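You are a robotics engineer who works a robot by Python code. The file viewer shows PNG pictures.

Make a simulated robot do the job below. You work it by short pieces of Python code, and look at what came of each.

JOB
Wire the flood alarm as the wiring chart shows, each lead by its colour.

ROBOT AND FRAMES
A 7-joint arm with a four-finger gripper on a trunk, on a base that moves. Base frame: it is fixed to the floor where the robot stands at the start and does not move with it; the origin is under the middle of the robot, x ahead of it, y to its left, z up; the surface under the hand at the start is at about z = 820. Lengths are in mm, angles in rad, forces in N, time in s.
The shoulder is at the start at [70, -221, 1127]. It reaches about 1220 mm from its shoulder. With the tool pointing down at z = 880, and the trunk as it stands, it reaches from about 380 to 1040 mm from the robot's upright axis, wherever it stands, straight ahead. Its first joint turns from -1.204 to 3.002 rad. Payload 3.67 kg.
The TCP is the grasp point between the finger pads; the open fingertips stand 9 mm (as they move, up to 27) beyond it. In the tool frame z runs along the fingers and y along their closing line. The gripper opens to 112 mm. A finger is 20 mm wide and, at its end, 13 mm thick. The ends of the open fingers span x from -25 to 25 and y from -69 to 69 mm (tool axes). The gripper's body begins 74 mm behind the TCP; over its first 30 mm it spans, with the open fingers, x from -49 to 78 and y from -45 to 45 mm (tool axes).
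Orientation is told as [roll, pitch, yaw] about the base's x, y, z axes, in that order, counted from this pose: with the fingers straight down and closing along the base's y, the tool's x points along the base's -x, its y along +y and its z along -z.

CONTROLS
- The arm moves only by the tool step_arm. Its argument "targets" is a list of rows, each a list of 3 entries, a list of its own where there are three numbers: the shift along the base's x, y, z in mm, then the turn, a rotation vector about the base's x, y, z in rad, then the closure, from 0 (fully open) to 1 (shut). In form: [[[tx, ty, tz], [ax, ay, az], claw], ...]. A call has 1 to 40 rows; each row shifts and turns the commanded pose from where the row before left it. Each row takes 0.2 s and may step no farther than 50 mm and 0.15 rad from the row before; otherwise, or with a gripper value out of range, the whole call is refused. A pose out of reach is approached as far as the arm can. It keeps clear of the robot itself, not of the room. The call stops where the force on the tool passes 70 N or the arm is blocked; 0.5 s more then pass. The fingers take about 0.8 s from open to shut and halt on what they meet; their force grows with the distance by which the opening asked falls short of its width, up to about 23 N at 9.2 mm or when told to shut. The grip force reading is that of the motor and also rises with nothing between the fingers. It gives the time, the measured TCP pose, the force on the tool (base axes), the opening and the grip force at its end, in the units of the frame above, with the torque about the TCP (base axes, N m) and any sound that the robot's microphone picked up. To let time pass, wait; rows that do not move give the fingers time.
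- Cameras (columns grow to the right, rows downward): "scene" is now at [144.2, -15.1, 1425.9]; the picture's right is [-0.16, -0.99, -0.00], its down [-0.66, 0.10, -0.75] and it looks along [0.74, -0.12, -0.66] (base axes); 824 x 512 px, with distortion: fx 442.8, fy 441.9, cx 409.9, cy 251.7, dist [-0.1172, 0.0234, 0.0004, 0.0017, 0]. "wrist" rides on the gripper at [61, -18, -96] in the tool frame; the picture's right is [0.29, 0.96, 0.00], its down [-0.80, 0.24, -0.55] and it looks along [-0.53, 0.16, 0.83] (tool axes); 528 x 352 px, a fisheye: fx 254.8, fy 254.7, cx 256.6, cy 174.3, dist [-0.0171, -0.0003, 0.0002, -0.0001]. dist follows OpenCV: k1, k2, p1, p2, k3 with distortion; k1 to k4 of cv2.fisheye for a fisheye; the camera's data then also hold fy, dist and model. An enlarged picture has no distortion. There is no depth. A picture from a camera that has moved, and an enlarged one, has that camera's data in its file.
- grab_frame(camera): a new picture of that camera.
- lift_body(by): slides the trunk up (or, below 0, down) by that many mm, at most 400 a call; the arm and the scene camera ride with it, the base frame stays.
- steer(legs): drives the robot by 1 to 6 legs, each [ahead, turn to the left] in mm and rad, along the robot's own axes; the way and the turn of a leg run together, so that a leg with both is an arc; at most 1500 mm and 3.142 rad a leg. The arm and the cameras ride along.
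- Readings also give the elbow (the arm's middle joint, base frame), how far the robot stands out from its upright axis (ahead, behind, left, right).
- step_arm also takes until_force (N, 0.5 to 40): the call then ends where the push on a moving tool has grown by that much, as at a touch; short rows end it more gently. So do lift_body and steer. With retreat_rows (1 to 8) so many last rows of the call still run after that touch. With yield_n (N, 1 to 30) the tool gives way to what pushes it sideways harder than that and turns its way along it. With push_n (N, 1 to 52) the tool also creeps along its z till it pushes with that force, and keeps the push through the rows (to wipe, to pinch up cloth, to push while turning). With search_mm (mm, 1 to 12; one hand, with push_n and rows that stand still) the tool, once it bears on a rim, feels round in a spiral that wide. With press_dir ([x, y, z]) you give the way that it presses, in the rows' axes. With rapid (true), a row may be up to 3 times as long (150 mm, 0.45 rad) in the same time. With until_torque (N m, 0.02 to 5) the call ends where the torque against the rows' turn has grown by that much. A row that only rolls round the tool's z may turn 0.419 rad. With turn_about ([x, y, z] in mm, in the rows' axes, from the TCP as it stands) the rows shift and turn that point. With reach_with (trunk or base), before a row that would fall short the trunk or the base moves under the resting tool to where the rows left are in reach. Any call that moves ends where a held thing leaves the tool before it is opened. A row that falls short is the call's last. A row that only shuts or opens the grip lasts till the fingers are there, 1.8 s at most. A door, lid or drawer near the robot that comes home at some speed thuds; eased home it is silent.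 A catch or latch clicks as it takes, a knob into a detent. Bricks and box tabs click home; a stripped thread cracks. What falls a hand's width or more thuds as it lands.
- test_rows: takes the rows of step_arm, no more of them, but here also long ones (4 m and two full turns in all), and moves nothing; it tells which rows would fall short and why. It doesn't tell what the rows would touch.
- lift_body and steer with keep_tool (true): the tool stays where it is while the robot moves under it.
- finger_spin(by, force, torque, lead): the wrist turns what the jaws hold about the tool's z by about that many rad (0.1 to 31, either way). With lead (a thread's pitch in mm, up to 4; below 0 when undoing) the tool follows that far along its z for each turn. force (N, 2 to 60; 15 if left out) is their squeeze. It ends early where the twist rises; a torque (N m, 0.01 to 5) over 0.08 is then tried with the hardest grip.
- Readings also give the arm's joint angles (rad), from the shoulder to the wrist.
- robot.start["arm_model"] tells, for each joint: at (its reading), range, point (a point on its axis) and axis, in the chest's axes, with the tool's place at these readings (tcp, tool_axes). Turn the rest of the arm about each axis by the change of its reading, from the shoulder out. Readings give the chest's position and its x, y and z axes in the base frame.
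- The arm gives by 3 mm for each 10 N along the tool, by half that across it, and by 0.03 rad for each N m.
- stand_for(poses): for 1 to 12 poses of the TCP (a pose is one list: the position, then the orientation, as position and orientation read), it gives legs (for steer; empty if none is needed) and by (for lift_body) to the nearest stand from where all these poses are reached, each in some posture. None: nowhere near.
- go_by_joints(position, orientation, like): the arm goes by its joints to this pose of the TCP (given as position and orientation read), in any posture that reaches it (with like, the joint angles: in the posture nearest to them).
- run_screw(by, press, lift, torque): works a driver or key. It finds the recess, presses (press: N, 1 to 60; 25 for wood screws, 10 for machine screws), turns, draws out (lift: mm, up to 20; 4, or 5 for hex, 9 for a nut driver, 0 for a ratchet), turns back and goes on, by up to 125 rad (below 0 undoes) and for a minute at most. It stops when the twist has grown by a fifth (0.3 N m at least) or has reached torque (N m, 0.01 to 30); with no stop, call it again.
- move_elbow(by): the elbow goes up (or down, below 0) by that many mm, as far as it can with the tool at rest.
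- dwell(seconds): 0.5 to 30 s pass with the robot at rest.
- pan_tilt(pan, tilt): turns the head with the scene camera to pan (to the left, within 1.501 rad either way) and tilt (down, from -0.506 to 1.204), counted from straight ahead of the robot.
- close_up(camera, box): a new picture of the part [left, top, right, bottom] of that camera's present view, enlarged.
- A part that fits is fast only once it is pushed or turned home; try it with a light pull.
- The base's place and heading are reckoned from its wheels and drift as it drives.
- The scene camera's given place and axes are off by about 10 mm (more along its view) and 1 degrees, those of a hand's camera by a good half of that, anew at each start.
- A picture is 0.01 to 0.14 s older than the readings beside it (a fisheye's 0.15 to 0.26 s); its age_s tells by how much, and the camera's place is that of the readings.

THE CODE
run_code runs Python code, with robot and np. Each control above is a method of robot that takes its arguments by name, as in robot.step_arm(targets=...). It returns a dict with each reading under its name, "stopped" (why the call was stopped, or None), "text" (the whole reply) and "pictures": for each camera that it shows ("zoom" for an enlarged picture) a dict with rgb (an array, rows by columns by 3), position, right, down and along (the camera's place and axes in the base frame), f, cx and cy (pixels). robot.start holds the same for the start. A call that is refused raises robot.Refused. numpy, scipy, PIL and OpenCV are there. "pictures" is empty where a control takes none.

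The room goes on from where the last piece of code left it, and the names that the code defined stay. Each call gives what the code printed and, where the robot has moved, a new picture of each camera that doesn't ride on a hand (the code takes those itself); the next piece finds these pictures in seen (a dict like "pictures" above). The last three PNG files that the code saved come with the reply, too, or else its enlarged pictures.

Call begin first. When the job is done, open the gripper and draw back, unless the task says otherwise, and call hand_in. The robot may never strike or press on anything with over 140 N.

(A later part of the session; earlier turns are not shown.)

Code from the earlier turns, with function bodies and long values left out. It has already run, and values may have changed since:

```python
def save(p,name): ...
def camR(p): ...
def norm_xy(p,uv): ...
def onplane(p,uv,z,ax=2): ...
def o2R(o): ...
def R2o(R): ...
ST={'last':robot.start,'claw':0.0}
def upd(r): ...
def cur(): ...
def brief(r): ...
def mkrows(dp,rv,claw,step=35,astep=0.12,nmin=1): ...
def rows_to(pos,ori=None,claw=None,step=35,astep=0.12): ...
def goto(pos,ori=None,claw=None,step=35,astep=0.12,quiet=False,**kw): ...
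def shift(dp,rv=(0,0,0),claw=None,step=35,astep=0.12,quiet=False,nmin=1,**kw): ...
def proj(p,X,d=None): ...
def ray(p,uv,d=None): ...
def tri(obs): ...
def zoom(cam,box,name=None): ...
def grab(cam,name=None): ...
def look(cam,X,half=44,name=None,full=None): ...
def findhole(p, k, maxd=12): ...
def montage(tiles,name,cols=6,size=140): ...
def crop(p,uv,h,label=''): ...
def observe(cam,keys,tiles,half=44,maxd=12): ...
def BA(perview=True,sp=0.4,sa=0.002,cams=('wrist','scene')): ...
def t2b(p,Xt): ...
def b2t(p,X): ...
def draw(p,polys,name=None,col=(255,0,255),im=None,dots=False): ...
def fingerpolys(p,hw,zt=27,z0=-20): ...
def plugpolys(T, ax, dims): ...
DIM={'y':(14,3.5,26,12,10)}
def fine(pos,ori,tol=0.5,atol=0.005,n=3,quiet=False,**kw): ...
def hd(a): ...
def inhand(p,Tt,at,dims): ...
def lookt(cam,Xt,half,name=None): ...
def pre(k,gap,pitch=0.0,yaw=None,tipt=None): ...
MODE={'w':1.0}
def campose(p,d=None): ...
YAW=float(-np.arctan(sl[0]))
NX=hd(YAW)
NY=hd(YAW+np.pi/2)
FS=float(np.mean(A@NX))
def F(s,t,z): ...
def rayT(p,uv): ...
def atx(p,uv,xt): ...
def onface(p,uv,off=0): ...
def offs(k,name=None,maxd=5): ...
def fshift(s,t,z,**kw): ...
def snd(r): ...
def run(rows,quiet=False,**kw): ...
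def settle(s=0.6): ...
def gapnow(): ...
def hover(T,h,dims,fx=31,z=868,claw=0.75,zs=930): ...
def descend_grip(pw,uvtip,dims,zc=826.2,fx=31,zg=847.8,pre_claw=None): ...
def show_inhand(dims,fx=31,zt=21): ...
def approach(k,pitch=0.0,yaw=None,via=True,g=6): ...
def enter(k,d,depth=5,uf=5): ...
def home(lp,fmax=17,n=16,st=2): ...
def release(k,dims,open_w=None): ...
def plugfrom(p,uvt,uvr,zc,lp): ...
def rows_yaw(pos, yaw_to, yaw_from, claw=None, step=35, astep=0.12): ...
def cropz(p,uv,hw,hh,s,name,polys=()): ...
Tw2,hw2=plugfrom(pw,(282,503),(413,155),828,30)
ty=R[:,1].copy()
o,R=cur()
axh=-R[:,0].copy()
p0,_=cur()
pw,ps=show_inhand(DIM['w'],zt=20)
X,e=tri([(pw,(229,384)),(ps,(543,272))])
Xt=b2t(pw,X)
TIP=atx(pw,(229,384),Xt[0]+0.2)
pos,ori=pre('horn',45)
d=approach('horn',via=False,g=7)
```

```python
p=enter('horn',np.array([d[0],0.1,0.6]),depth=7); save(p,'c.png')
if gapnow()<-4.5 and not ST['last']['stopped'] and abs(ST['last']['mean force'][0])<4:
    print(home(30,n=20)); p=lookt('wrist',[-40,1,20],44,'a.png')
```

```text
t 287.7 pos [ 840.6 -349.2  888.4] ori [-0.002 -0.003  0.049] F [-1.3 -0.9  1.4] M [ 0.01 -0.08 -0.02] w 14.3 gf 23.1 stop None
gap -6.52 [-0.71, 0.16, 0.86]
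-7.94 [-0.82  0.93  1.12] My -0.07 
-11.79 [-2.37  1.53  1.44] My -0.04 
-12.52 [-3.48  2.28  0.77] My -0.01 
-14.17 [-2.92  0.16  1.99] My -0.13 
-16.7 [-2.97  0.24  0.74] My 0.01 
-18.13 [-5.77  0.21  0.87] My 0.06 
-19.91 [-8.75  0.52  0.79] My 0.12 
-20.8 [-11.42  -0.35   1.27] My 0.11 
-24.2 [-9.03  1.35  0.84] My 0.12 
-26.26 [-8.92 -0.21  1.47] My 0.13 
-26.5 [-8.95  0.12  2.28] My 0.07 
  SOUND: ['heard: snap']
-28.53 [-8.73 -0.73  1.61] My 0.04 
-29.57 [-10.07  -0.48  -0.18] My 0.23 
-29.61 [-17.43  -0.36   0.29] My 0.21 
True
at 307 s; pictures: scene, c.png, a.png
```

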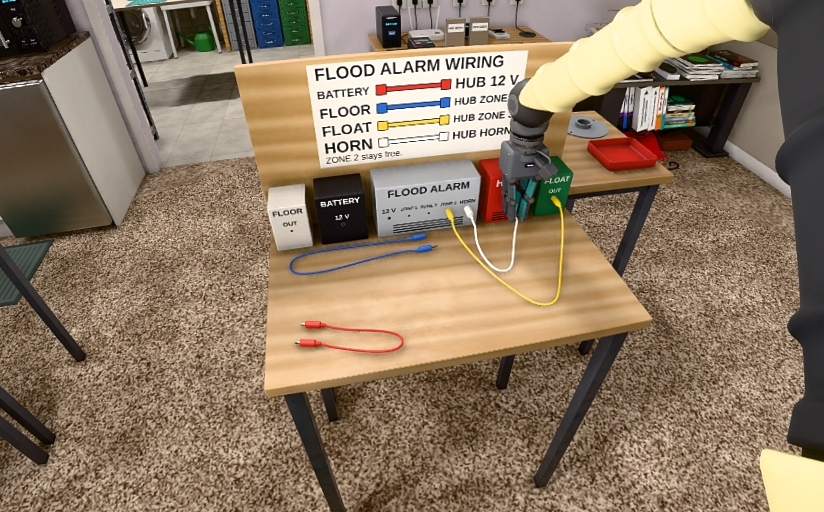

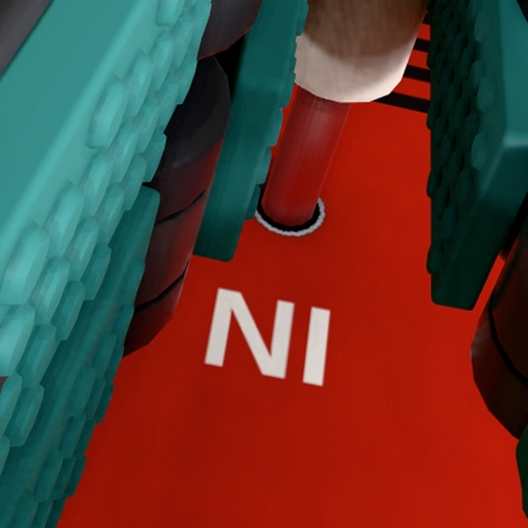

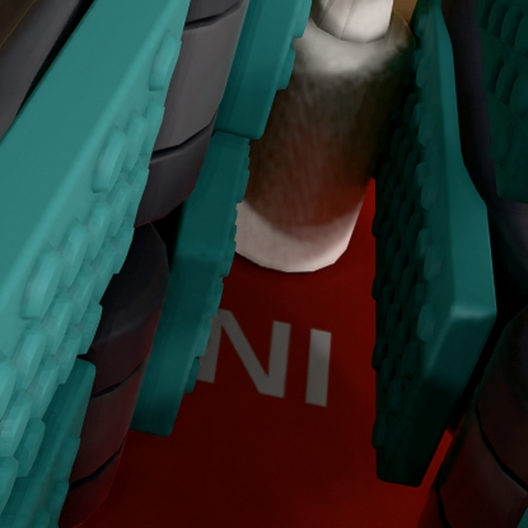

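```python
release('horn',DIM['w'],24)
goto([760,-300,990],[0,0,YAW],claw=0.3); 
goto([770,-150,940],[0,0,YAW]); settle()
pw=look('wrist',[845,-150,826],70,'c.png')
```

```text
-29.61 [-11.44, 0.34, -0.69]
-29.53 [-4.96, 0.42, -0.76]
-29.49 [-1.44, 1.87, -1.25]
-29.55 [1.86, 1.6, -1.6]
-29.52 [-1.19, -0.11, -1.19]
t 312.9 pos [ 864.1 -349.3  890.3] ori [-0.001  0.003  0.049] F [ 0.2 -0.5 -0.1] M [-0.02  0.   -0.04] w 24.2 gf 0.0 stop None
t 314.9 pos [ 853.9 -348.8  935.8] ori [-0.001  0.003  0.049] F [ 0.6 -0.3  0.2] M [ 0.03 -0.01  0.  ] w 24.2 gf 0.0 stop None
t 315.8 pos [ 813.  -350.1  976.1] ori [-0.004 -0.006  0.05 ] F [-0.5  0.6  0. ] M [-0.04  0.02  0.  ] w 55.9 gf 0.1 stop None
t 318.1 pos [ 760.3 -299.2  989.7] ori [-0.001  0.001  0.05 ] F [0.  0.5 0.1] M [ 0.01  0.02 -0.03] w 78.0 gf 0.1 stop None
t 320.3 pos [ 770.1 -150.1  940.4] ori [-0.001  0.001  0.05 ] F [0.3 0.4 0.9] M [ 0.03 -0.03 -0.01] w 78.0 gf 0.0 stop None
at 321 s; pictures: scene, a.png, b.png, c.png
```

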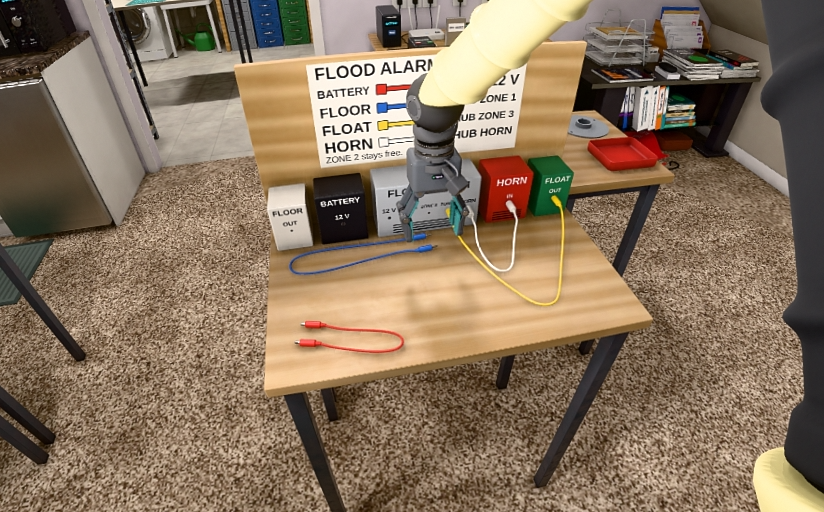

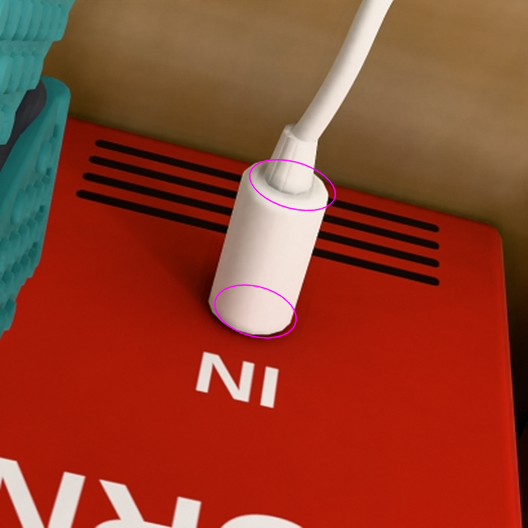

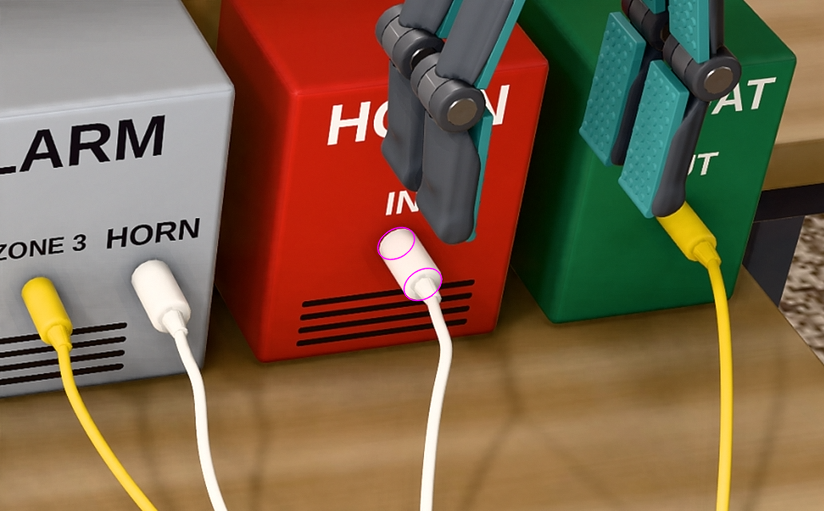

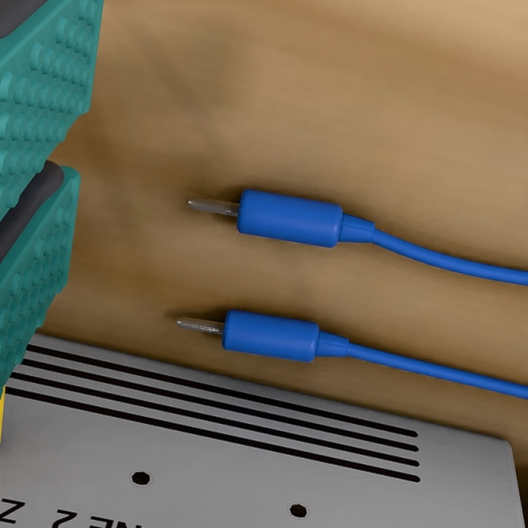

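```python
MODE['w']=0.5
Tb2,hb2=plugfrom(pw,(187,203),(374,233),826.5,14)
Tb1,hb1=plugfrom(pw,(177,322),(348,348),826.5,14); MODE['w']=1
DIM['b']=DIM['y']
for T,h in ((Tb2,hb2),(Tb1,hb1)):
    print(T,'front',FS-T@NX,'rear',FS-(T-26*hd(h))@NX,'tcp',FS-(T-31*hd(h))@NX)
G=Tb2-31*hd(hb2)
rows=rows_yaw([G[0]-20,G[1],980],hb2,YAW)+mkrows(np.array([20,0,-132]),np.zeros(3),0.5); print(robot.test_rows(targets=rows)['text'])
sc_=grab('scene')
for uv in [(400,239),(360,243),(320,249),(296,257),(290,266),(300,274),(330,271),(370,259),(410,251)]:
    X=onplane(sc_,uv,822); print(X, round(FS-X@NX,1))
for uv in [(265,389),(652,320),(270,250)]: print(onplane(sc_,uv,820))
```

```text
tip [ 834.048 -176.841  826.5  ] len 50.1 heading -1.414
tip [ 873.202 -170.892  826.5  ] len 49.9 heading -1.419
[ 831.861 -163.013  826.5  ] front 58.661728420506506 rear 61.482613846765275 tcp 62.025091813353356
[ 871.085 -157.054  826.5  ] front 19.197261868917508 rear 21.888654857150755 tcp 22.406230431810854
every row is in reach
[ 873.013 -104.107  822.   ] 14.7
[873.533 -19.029 822.   ] 10.1
[867.654  65.106 822.   ] 11.9
[850.298 114.387 822.   ] 26.9
[824.69 125.44 822.  ] 51.9
[798.063 104.532 822.   ] 79.5
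[797.341  45.529 822.   ] 83.1
[819.926 -35.6   822.   ] 64.5
[ 831.267 -119.143  822.   ] 57.1
[547.232 153.184 820.   ]
[ 577.407 -519.832  820.   ]
[884.021 170.904 820.   ]
at 321 s; pictures: scene
```

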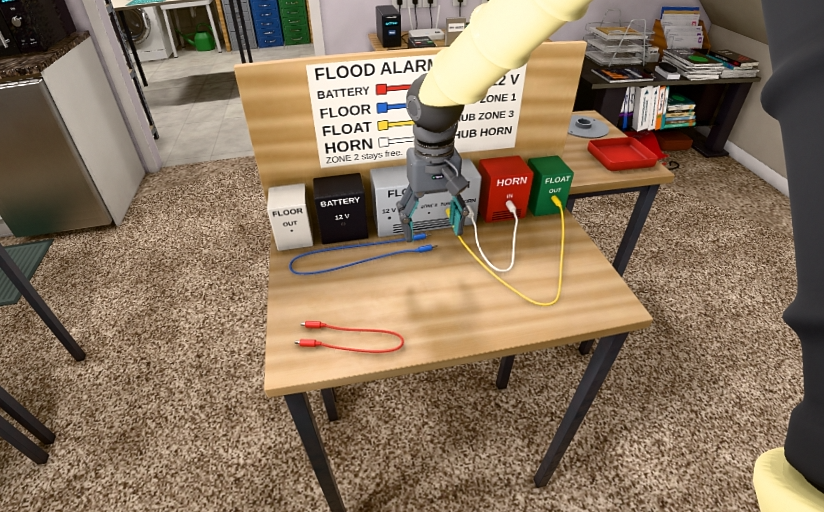

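```python
goto([740,-100,970],[0,0,YAW],claw=0.75); settle()
ps=look('scene',[640,60,826],68)
DIM['r']=(9.5,5.5,26,12,10)
save(ps,'a.png')
```

```text
t 321.8 pos [ 739.  -100.5  969.2] ori [-0.002  0.001  0.048] F [0.7 0.2 0.4] M [0.   0.02 0.01] w 28.1 gf 0.0 stop None
at 322 s; pictures: scene, a.png
```

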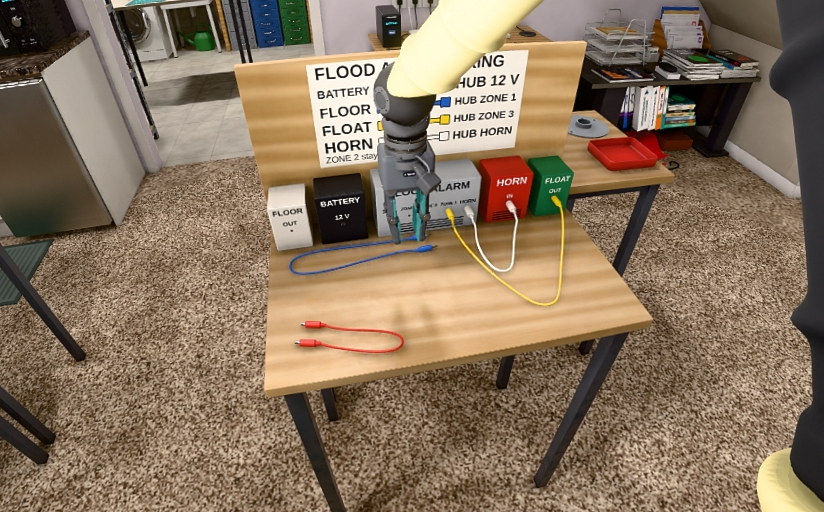

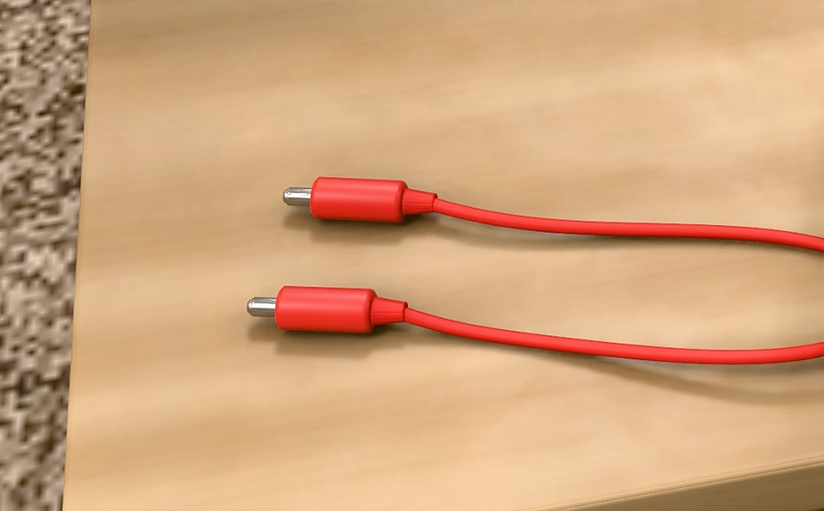

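```python
Tr1,hr1=plugfrom(ps,(283,196),(436,202),826.5,9.5)
Tr2,hr2=plugfrom(ps,(247,306),(406,312),826.5,9.5)
draw(ps,plugpolys(Tr1,hd(hr1),DIM['r'])+plugpolys(Tr2,hd(hr2),DIM['r']),'c.png')
G=Tr1-31*hd(hr1)
rows=rows_yaw([G[0],G[1],950],hr1,YAW); print(robot.test_rows(targets=rows+mkrows(np.array([0,0,-102]),np.zeros(3),0.75))['text'])
r=run(rows)
if not r['stopped']: pw,ps=hover(Tr1,hr1,DIM['r'],z=868)
```

```text
tip [666.38   99.538 826.5  ] len 45.7 heading 1.363
tip [627.459 108.316 826.5  ] len 45.6 heading 1.367
every row is in reach
t 325.0 pos [658.6  62.4 950.4] ori [ 0.001 -0.002  1.36 ] F [ 0.3 -0.3  0.1] M [-0.01  0.    0.02] w 28.1 gf 0.1 stop None
t 327.7 pos [660.9  60.6 868.6] ori [0.002 0.004 1.364] F [ 0.1 -0.2  0.8] M [ 0.01  0.01 -0.01] w 28.1 gf 0.1 stop None
at 328 s; pictures: scene, c.png, a.png, b.png
```

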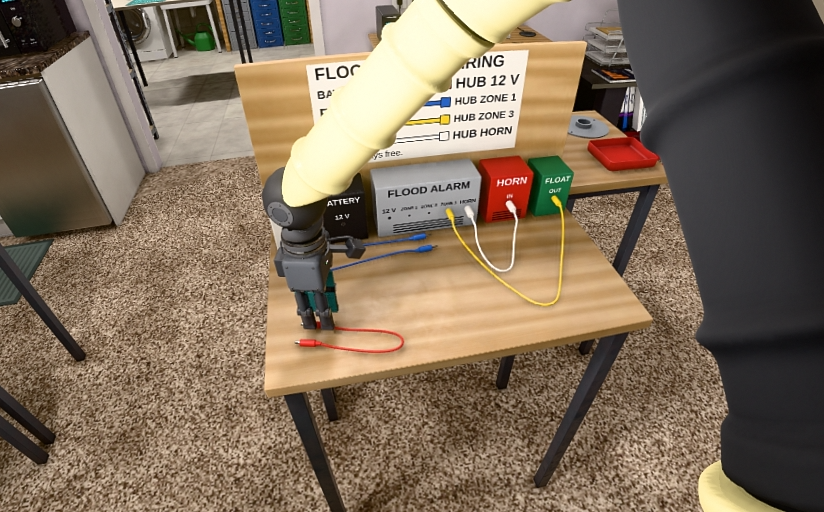

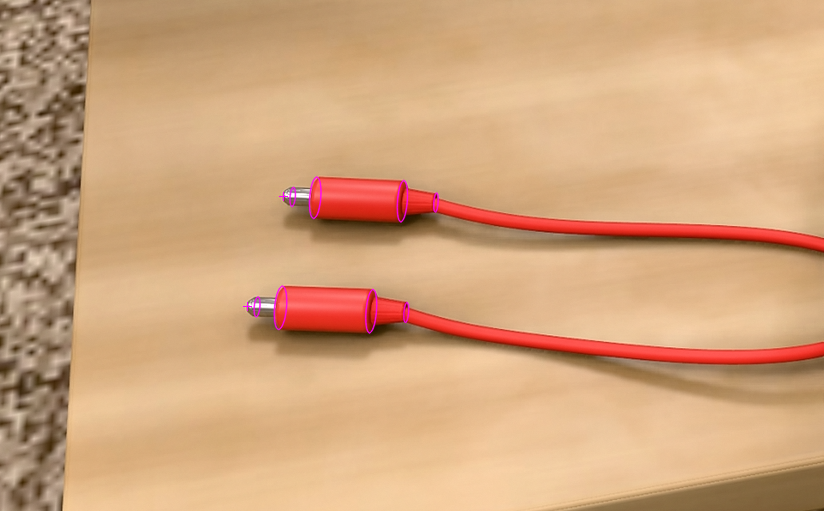

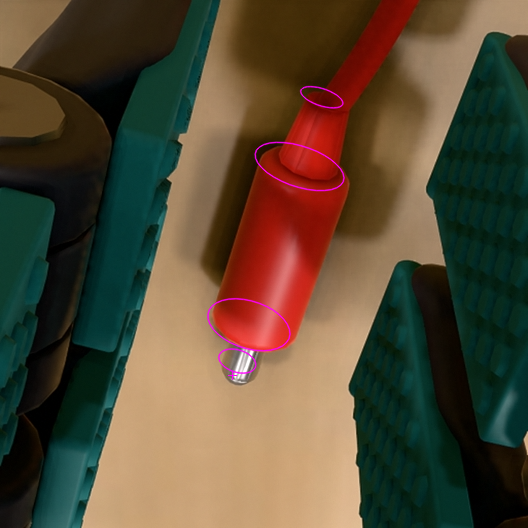

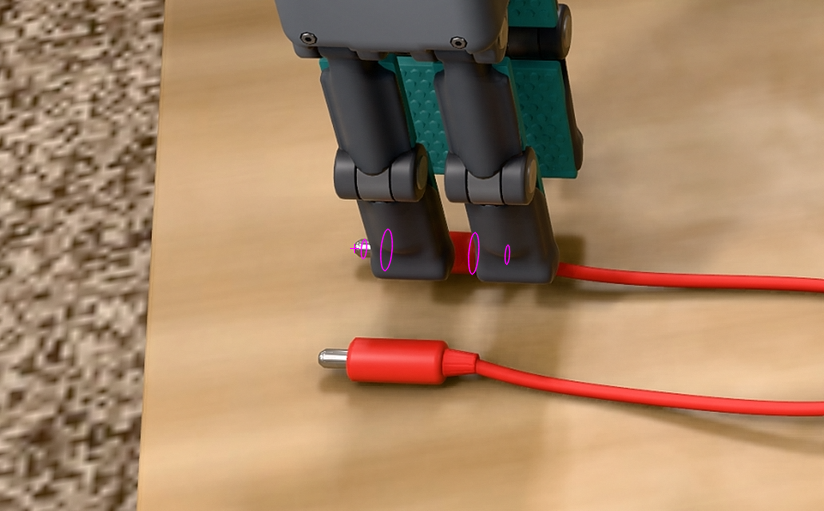

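```python
descend_grip(pw,(238,379),DIM['r'],zc=826.8,zg=848.0,fx=32)
shift([0,0,44],step=12); settle()
pw,ps=show_inhand(DIM['r'],zt=21)
```

```text
tip in tool [-40.479   3.182  41.645]
t 330.4 pos [655.6  60.  848.7] ori [0.002 0.004 1.364] F [-0.9 -1.2 -0.6] M [ 0.03  0.02 -0.02] w 28.1 gf 0.1 stop None
[-0.25, 0.06, 0.1]
t 333.4 pos [656.1  59.6 848.3] ori [0.002 0.004 1.364] F [-0.5  0.  -0.5] M [-0.01  0.02  0.02] w 12.4 gf 23.1 stop None
t 334.7 pos [655.9  59.2 892.9] ori [0.003 0.007 1.364] F [ 0.8  0.2 -0.1] M [-0.04 -0.03  0.02] w 12.4 gf 23.3 stop None
at 335 s; pictures: scene, a.png, b.png
```

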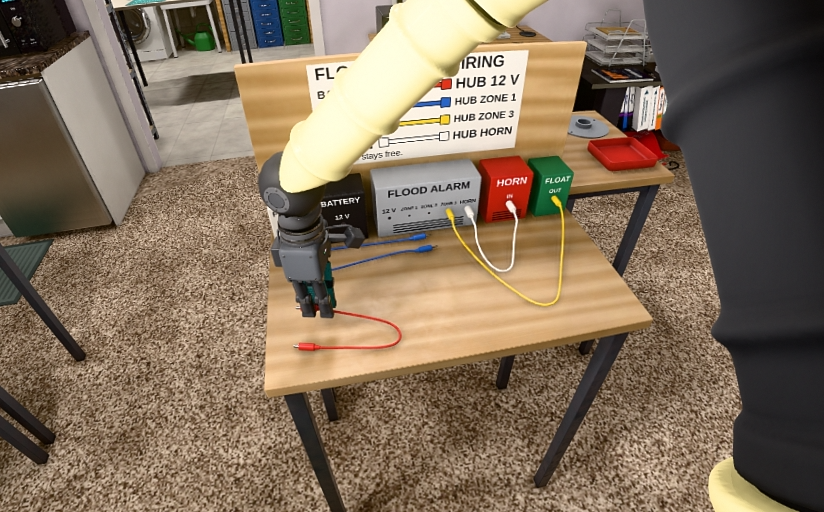

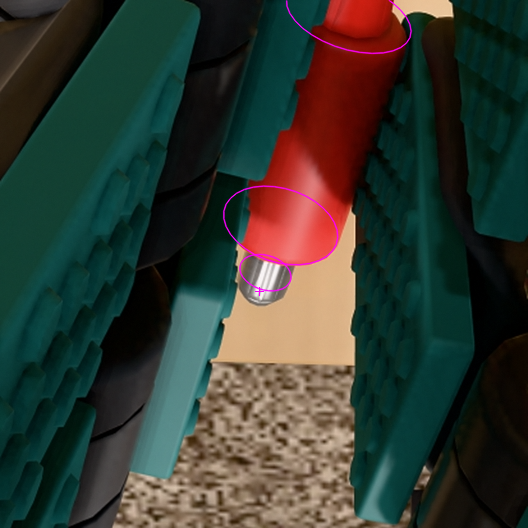

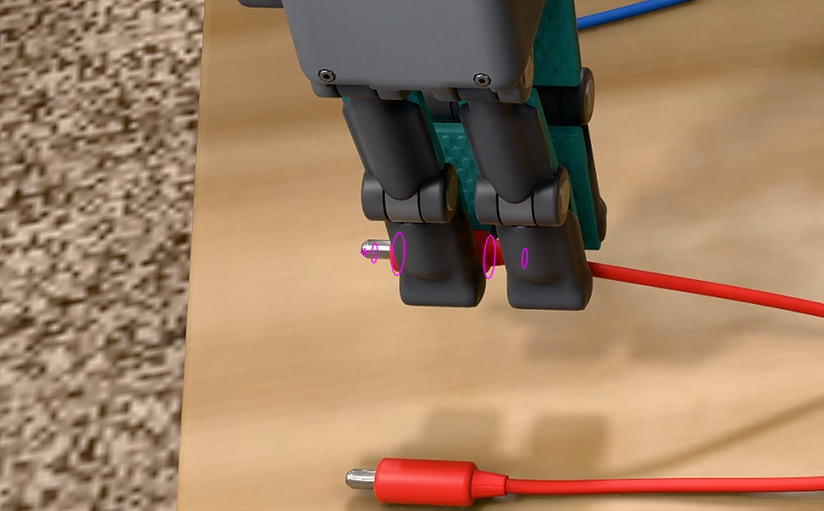

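```python
X,e=tri([(pw,(260,299)),(ps,(361,249))]); Xt=b2t(pw,X); print(Xt,e)
TIP=atx(pw,(260,299),Xt[0]); print(TIP)
pos,ori=pre('v12',45)
run(rows_yaw([740,10,900],0.8,hr1,step=12,astep=0.08)); grab('scene','c.png')
run(rows_yaw(pos+[0,0,6],YAW,0.8,step=12,astep=0.08)); settle()
d=approach('v12',via=False,g=6); lookt('scene',[-30,0,21],68,'b.png')
```

```text
[-40.961   1.14   19.837] [0.334 0.334]
[-40.961   1.294  20.305]
t 337.4 pos [739.3   8.6 897.8] ori [-0.001  0.011  0.808] F [ 0.3  0.1 -0.6] M [0.01 0.01 0.04] w 12.4 gf 22.8 stop None
t 339.9 pos [803.3 -89.1 898.4] ori [0.004 0.011 0.051] F [-0.5  0.  -0.7] M [ 0.01 -0.04 -0.01] w 12.4 gf 22.7 stop None
gap,left,up [13.998 -0.139  2.24 ]  hole vs map 1.0737673605249005 2.0862959701263435 dia 6.01
gap,left,up [ 6.94   0.116 -1.166]  hole vs map 0.2876821510726537 1.3806367180724237 dia 5.96
t 344.2 pos [839.  -88.3 893. ] ori [ 0.    -0.002  0.052] F [-0.5 -0.3 -1.2] M [-0.01  0.   -0.03] w 12.4 gf 22.5 stop None
at 345 s; pictures: scene, c.png, a.png, b.png
```

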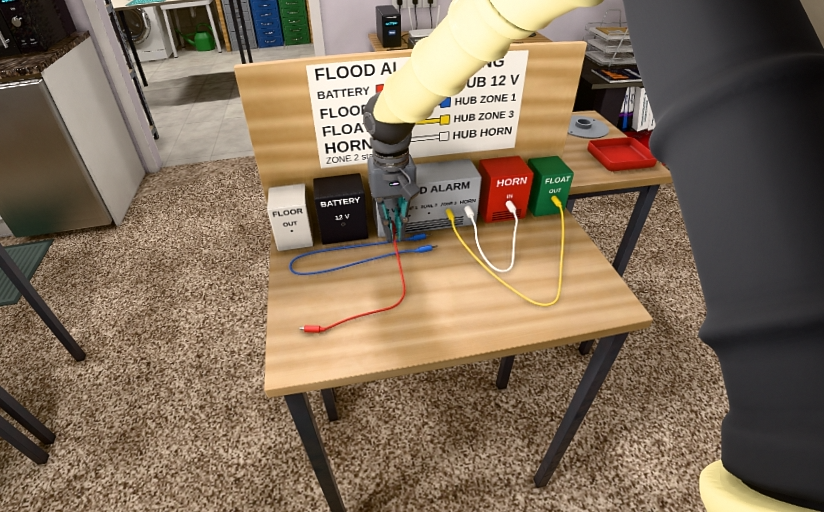

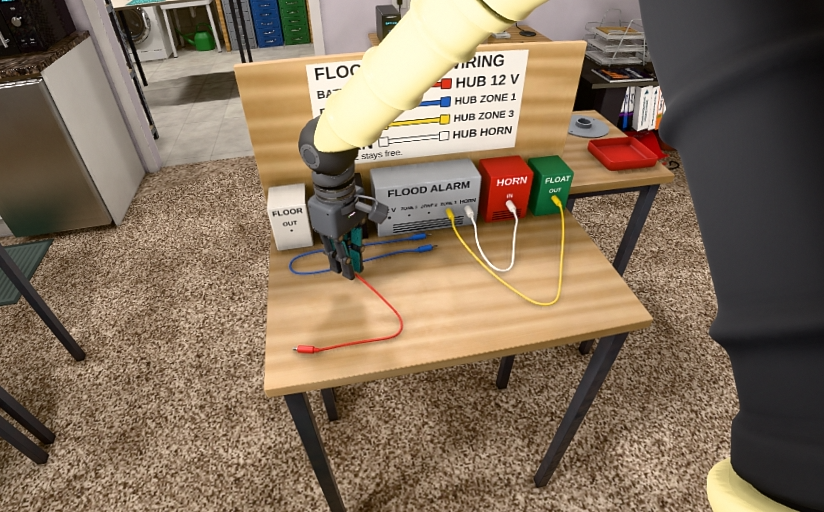

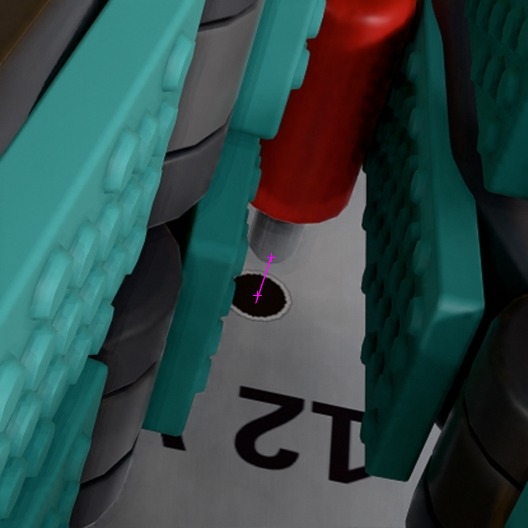

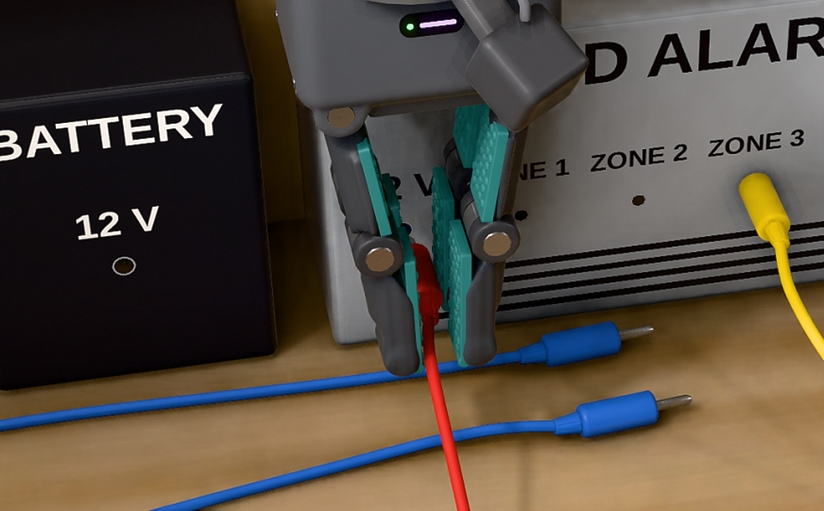

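```python
p=enter('v12',np.array([6.5,0.3,-0.7]),depth=4)
```

```text
t 348.7 pos [849.2 -88.7 891.2] ori [0.001 0.    0.055] F [-2.5  1.3  0.2] M [-0.01  0.08  0.04] w 12.4 gf 22.2 stop None
gap -3.28 [-3.04, 0.58, 0.49]
at 349 s; pictures: scene, a.png
```

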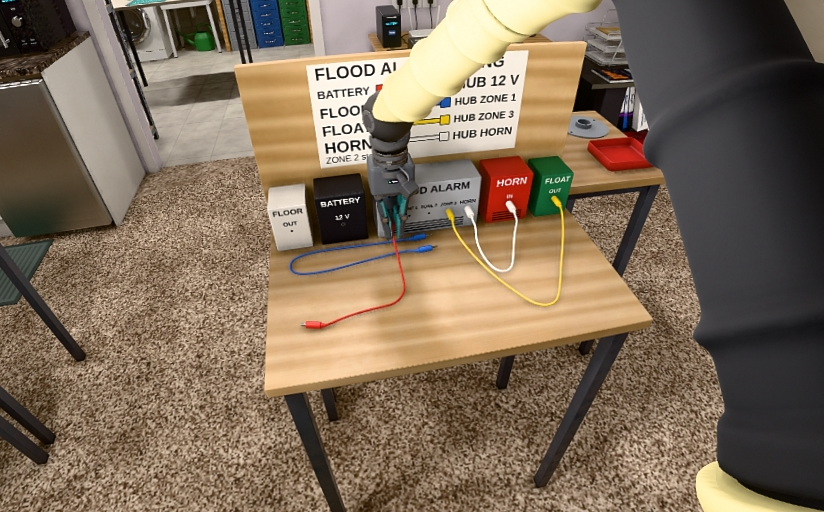

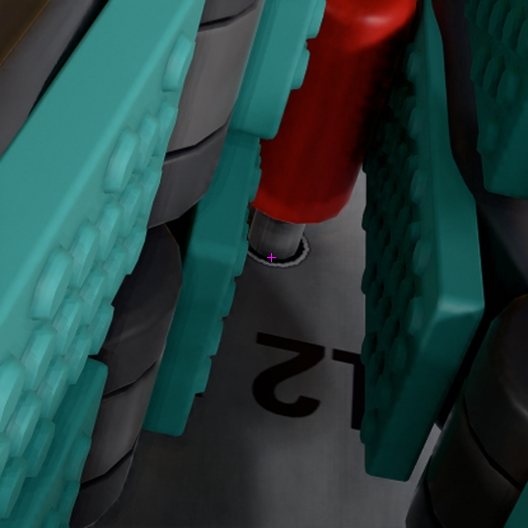

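```python
print(home(9.5,n=10)); p=lookt('wrist',TIP,44,'a.png')
```

```text
-3.05 [-5.62  1.24  0.08] My 0.09 
-3.66 [-8.49 -0.19  0.58] My 0.2 
-6.46 [-11.91  -1.08   0.79] My 0.21 
  SOUND: ['heard: snap']
-9.04 [-9.18 -1.03 -1.78] My 0.25 
-9.15 [-9.89 -0.87  0.72] My 0.2 
-9.23 [-15.01   0.85   1.45] My 0.26 
-9.34 [-21.93  -0.96   1.8 ] My 0.38 
True
at 359 s; pictures: scene, a.png
```

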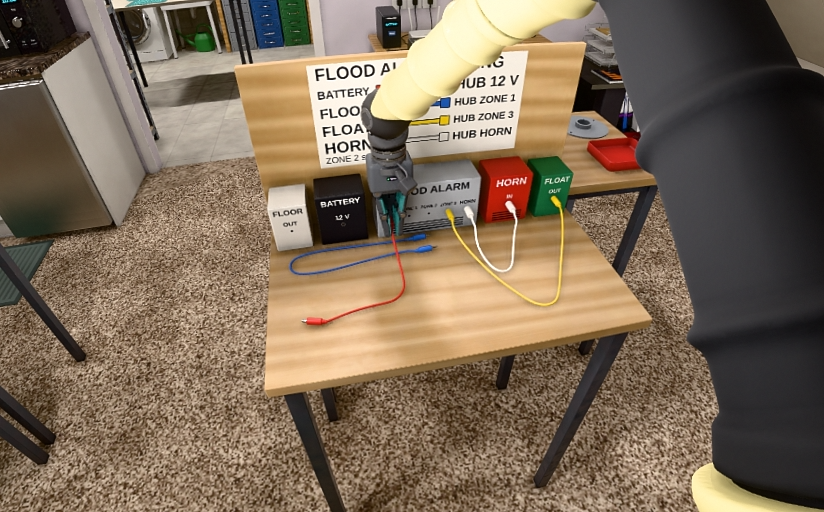

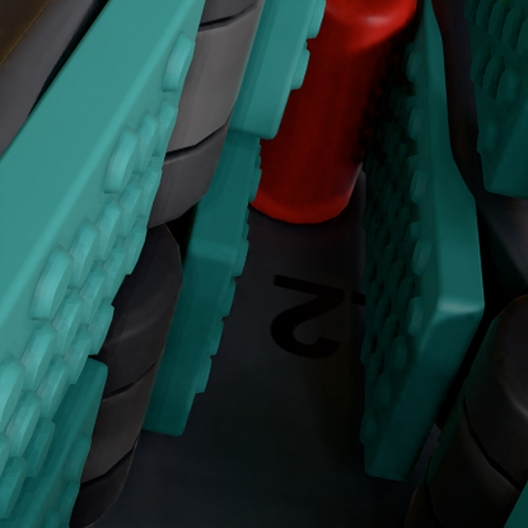

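```python
release('v12',DIM['r']); settle(8)
ps=look('scene',[675,60,826],68,'c.png')
```

```text
-9.38 [-18.78, -1.38, 1.23]
-9.31 [-12.62, 0.56, 0.33]
-9.27 [-6.6, 1.01, 0.01]
-9.33 [-4.43, 1.21, 0.09]
-9.34 [-1.43, 0.8, -2.34]
-9.21 [1.87, 2.15, -0.29]
-9.26 [-0.57, 1.26, -1.85]
t 366.5 pos [855.3 -86.9 889.9] ori [-0.002 -0.001  0.045] F [ 0.3  0.5 -0.3] M [0.02 0.   0.02] w 22.0 gf 0.1 stop None
t 368.3 pos [844.2 -87.9 935.2] ori [-0.002 -0.001  0.045] F [0.  0.  0.1] M [ 0.   -0.01 -0.03] w 22.0 gf 0.1 stop None
t 369.2 pos [803.8 -89.4 975.6] ori [-0.002 -0.003  0.055] F [-0.3  0.1  1. ] M [-0.04 -0.01 -0.02] w 56.1 gf 0.1 stop None
at 378 s; pictures: scene, a.png, b.png, c.png
```

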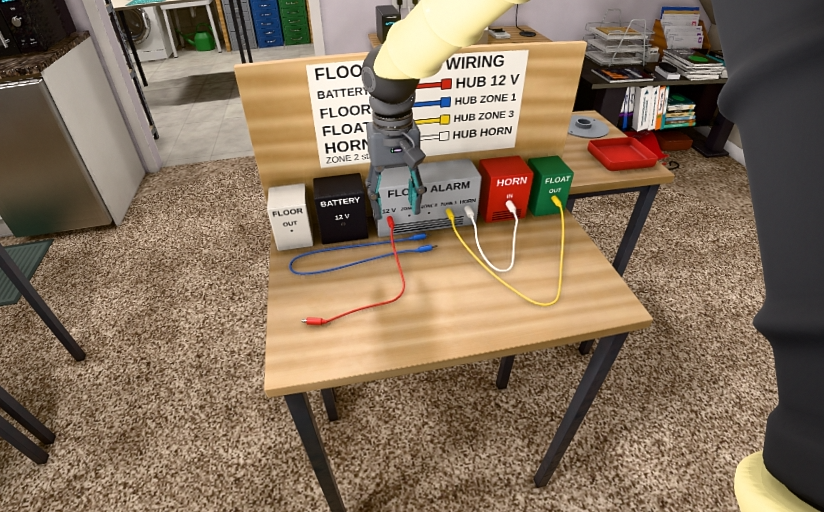

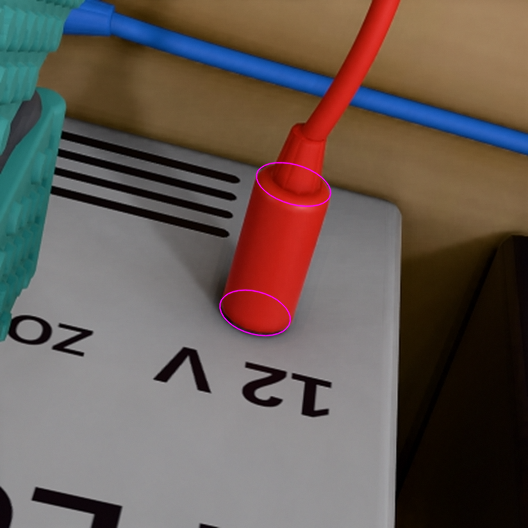

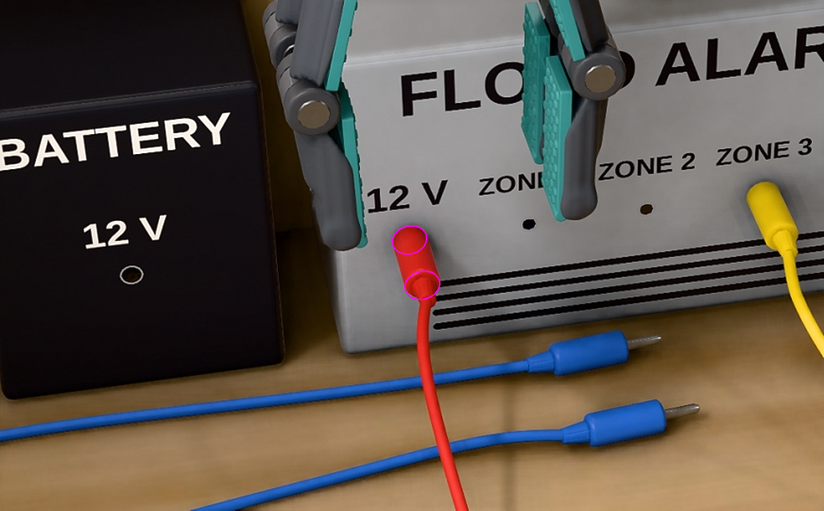

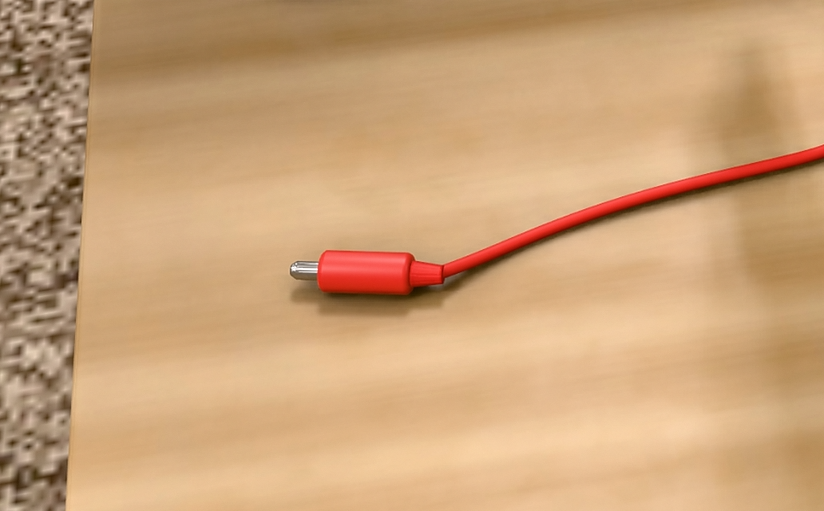

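```python
Tr2,hr2=plugfrom(ps,(290,269),(443,274),826.8,9.5)
G=Tr2-31*hd(hr2)
goto([760,-60,975],[0,0,YAW],claw=0.64)
r=run(rows_yaw([G[0],G[1],950],hr2,YAW))
if not r['stopped']: pw,ps=hover(Tr2,hr2,DIM['r'],z=868,claw=0.64)
```

```text
tip [673.416  97.422 826.8  ] len 45.6 heading 1.37
t 378.6 pos [759.4 -60.8 975. ] ori [ 0.001 -0.002  0.045] F [-0.5 -0.2  0.8] M [-0.01  0.04 -0.02] w 40.0 gf 0.1 stop None
t 381.5 pos [666.9  59.7 950.6] ori [-0.003 -0.001  1.369] F [-0.8  0.3 -0.1] M [-0.01  0.01 -0.01] w 40.0 gf 0.0 stop None
t 384.1 pos [664.2  57.6 868.2] ori [-0.002 -0.003  1.375] F [ 0.6  0.5 -0.5] M [ 0.01 -0.02  0.02] w 40.0 gf 0.1 stop None
at 384 s; pictures: scene, a.png, b.png
```

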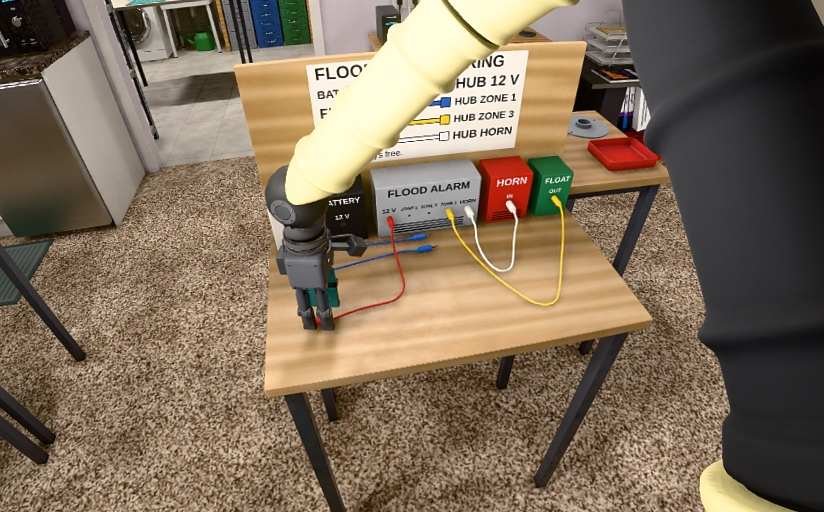

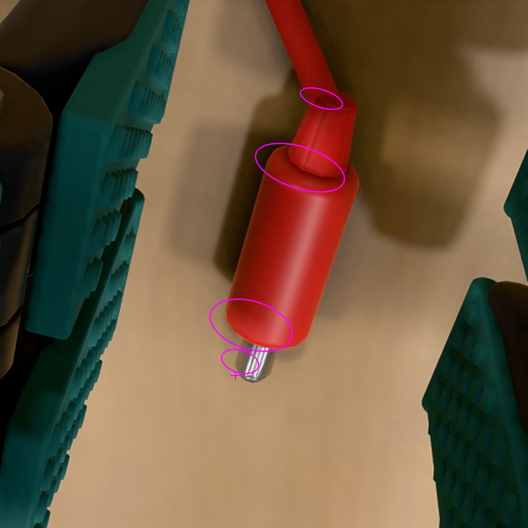

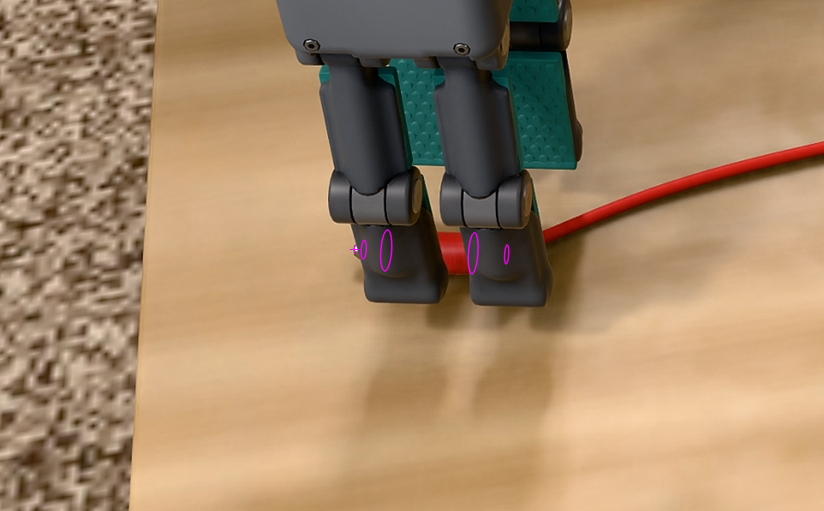

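```python
descend_grip(pw,(253,376),DIM['r'],zc=826.8,zg=848.0,fx=32)
shift([0,0,44],step=12); settle()
pw,ps=show_inhand(DIM['r'],zt=21)
```

```text
tip in tool [-39.774   0.95   41.518]
t 386.9 pos [664.9  56.7 848. ] ori [ 0.    -0.003  1.375] F [-0.2 -0.1  1. ] M [-0.04  0.05  0.  ] w 40.0 gf 0.1 stop stopped in row 7: the force on the tool changed by as much as was asked; the commanded pose now lies on the row's line, as far along as the tool got
[0.6, 0.24, 1.55]
t 389.8 pos [665.1  56.2 847.7] ori [0.004 0.    1.375] F [ 0.3 -0.1  0.1] M [0.01 0.03 0.02] w 12.4 gf 23.2 stop None
t 391.0 pos [664.8  55.5 890.3] ori [0.004 0.    1.375] F [ 0.   0.6 -0.2] M [-0.02  0.05  0.01] w 12.4 gf 23.1 stop None
at 392 s; pictures: scene, a.png, b.png
```

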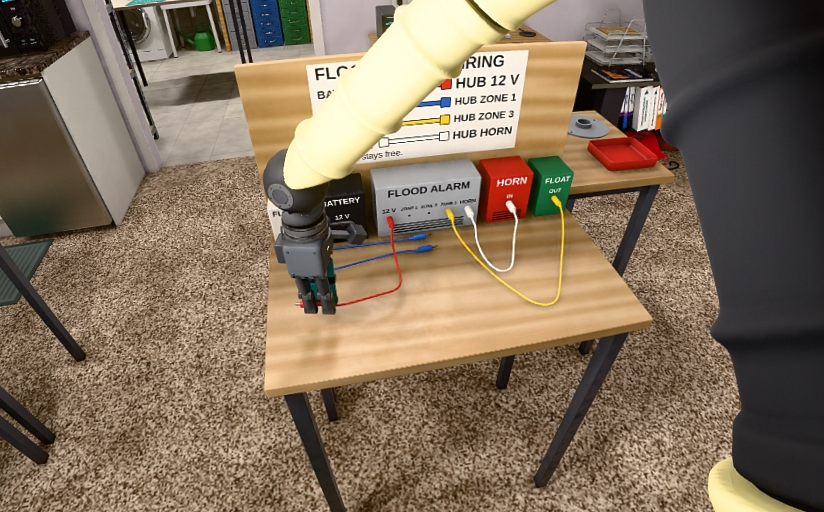

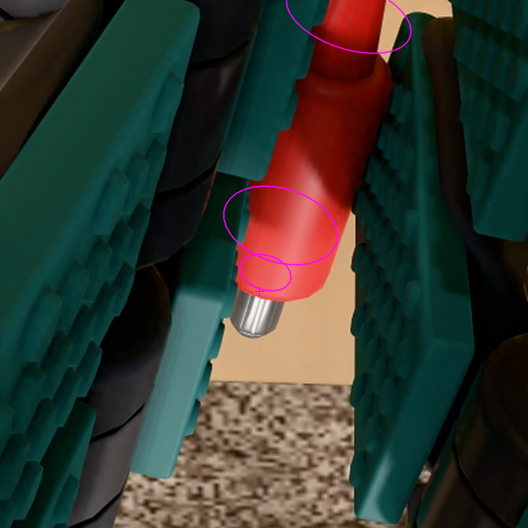

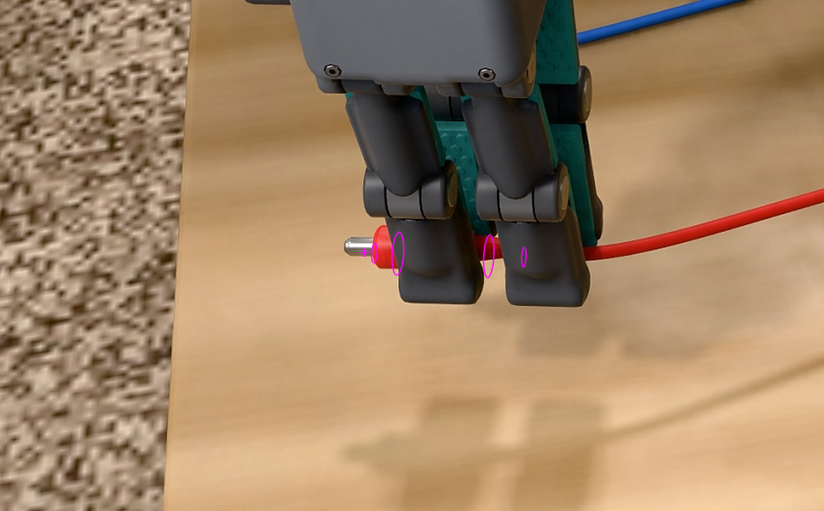

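```python
X,e=tri([(pw,(251,332)),(ps,(344,245.5))]); Xt=b2t(pw,X); print(Xt,e)
TIP=atx(pw,(251,332),Xt[0]); print(TIP)
pos,ori=pre('bat',45)
run(rows_yaw([735,35,898],0.7,hr2,step=12,astep=0.08))
run(rows_yaw(pos+[0,0,6],YAW,0.7,step=12,astep=0.08)); settle()
d=approach('bat',via=False,g=7); lookt('scene',[-30,0,21],68,'b.png')
```

```text
[-45.438   1.099  18.952] [0.685 0.685]
[-45.438   1.423  19.88 ]
t 393.9 pos [736.   34.1 900. ] ori [0.004 0.002 0.705] F [0.6 0.2 0.6] M [-0.03  0.05  0.  ] w 12.4 gf 22.8 stop None
t 396.1 pos [792.8   7.6 896. ] ori [0.009 0.006 0.05 ] F [-0.2 -0.1 -0.2] M [-0.02  0.02  0.  ] w 12.4 gf 22.6 stop None
no hole; gap 17.22 by map -0.2665080079718867 1.0002813511833892
at 398 s; pictures: scene, a.png, b.png
```

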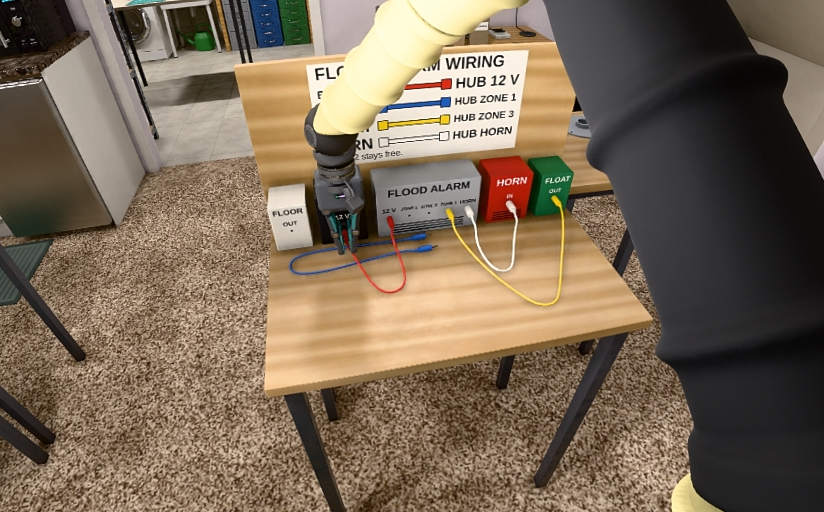

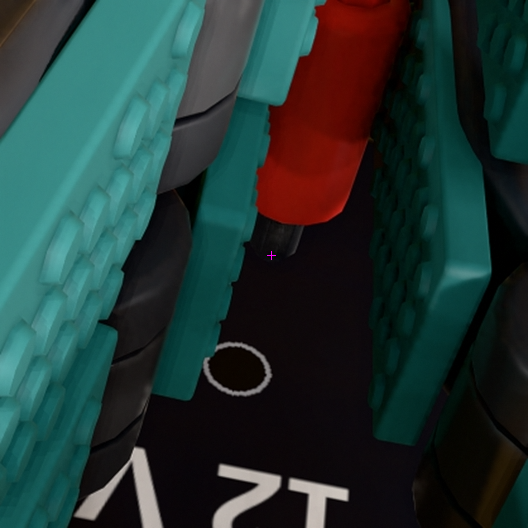

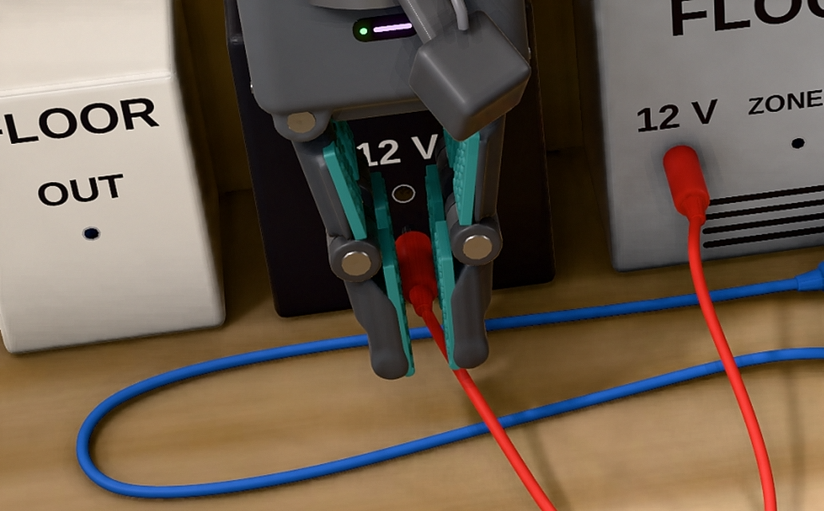

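```python
def offs_manual(p,uv):
    tipb=t2b(p,TIP); Hh=onface(p,uv); d=np.array([FS-NX@tipb,(Hh-tipb)@NY,(Hh-tipb)[2]]); print(d); return d
p=lookt('wrist',TIP,44); d=offs_manual(p,(238,369))
fshift(d[0]-6.5,d[1],d[2],step=4,quiet=True); settle()
p=lookt('wrist',TIP,44); tipb=t2b(p,TIP); g=gapnow(); print(g); draw(p,[tipb,tipb+NX*g],'a.png')
```

```text
[17.225  0.393  1.104]
5.818573605249412
at 400 s; pictures: scene, a.png
```

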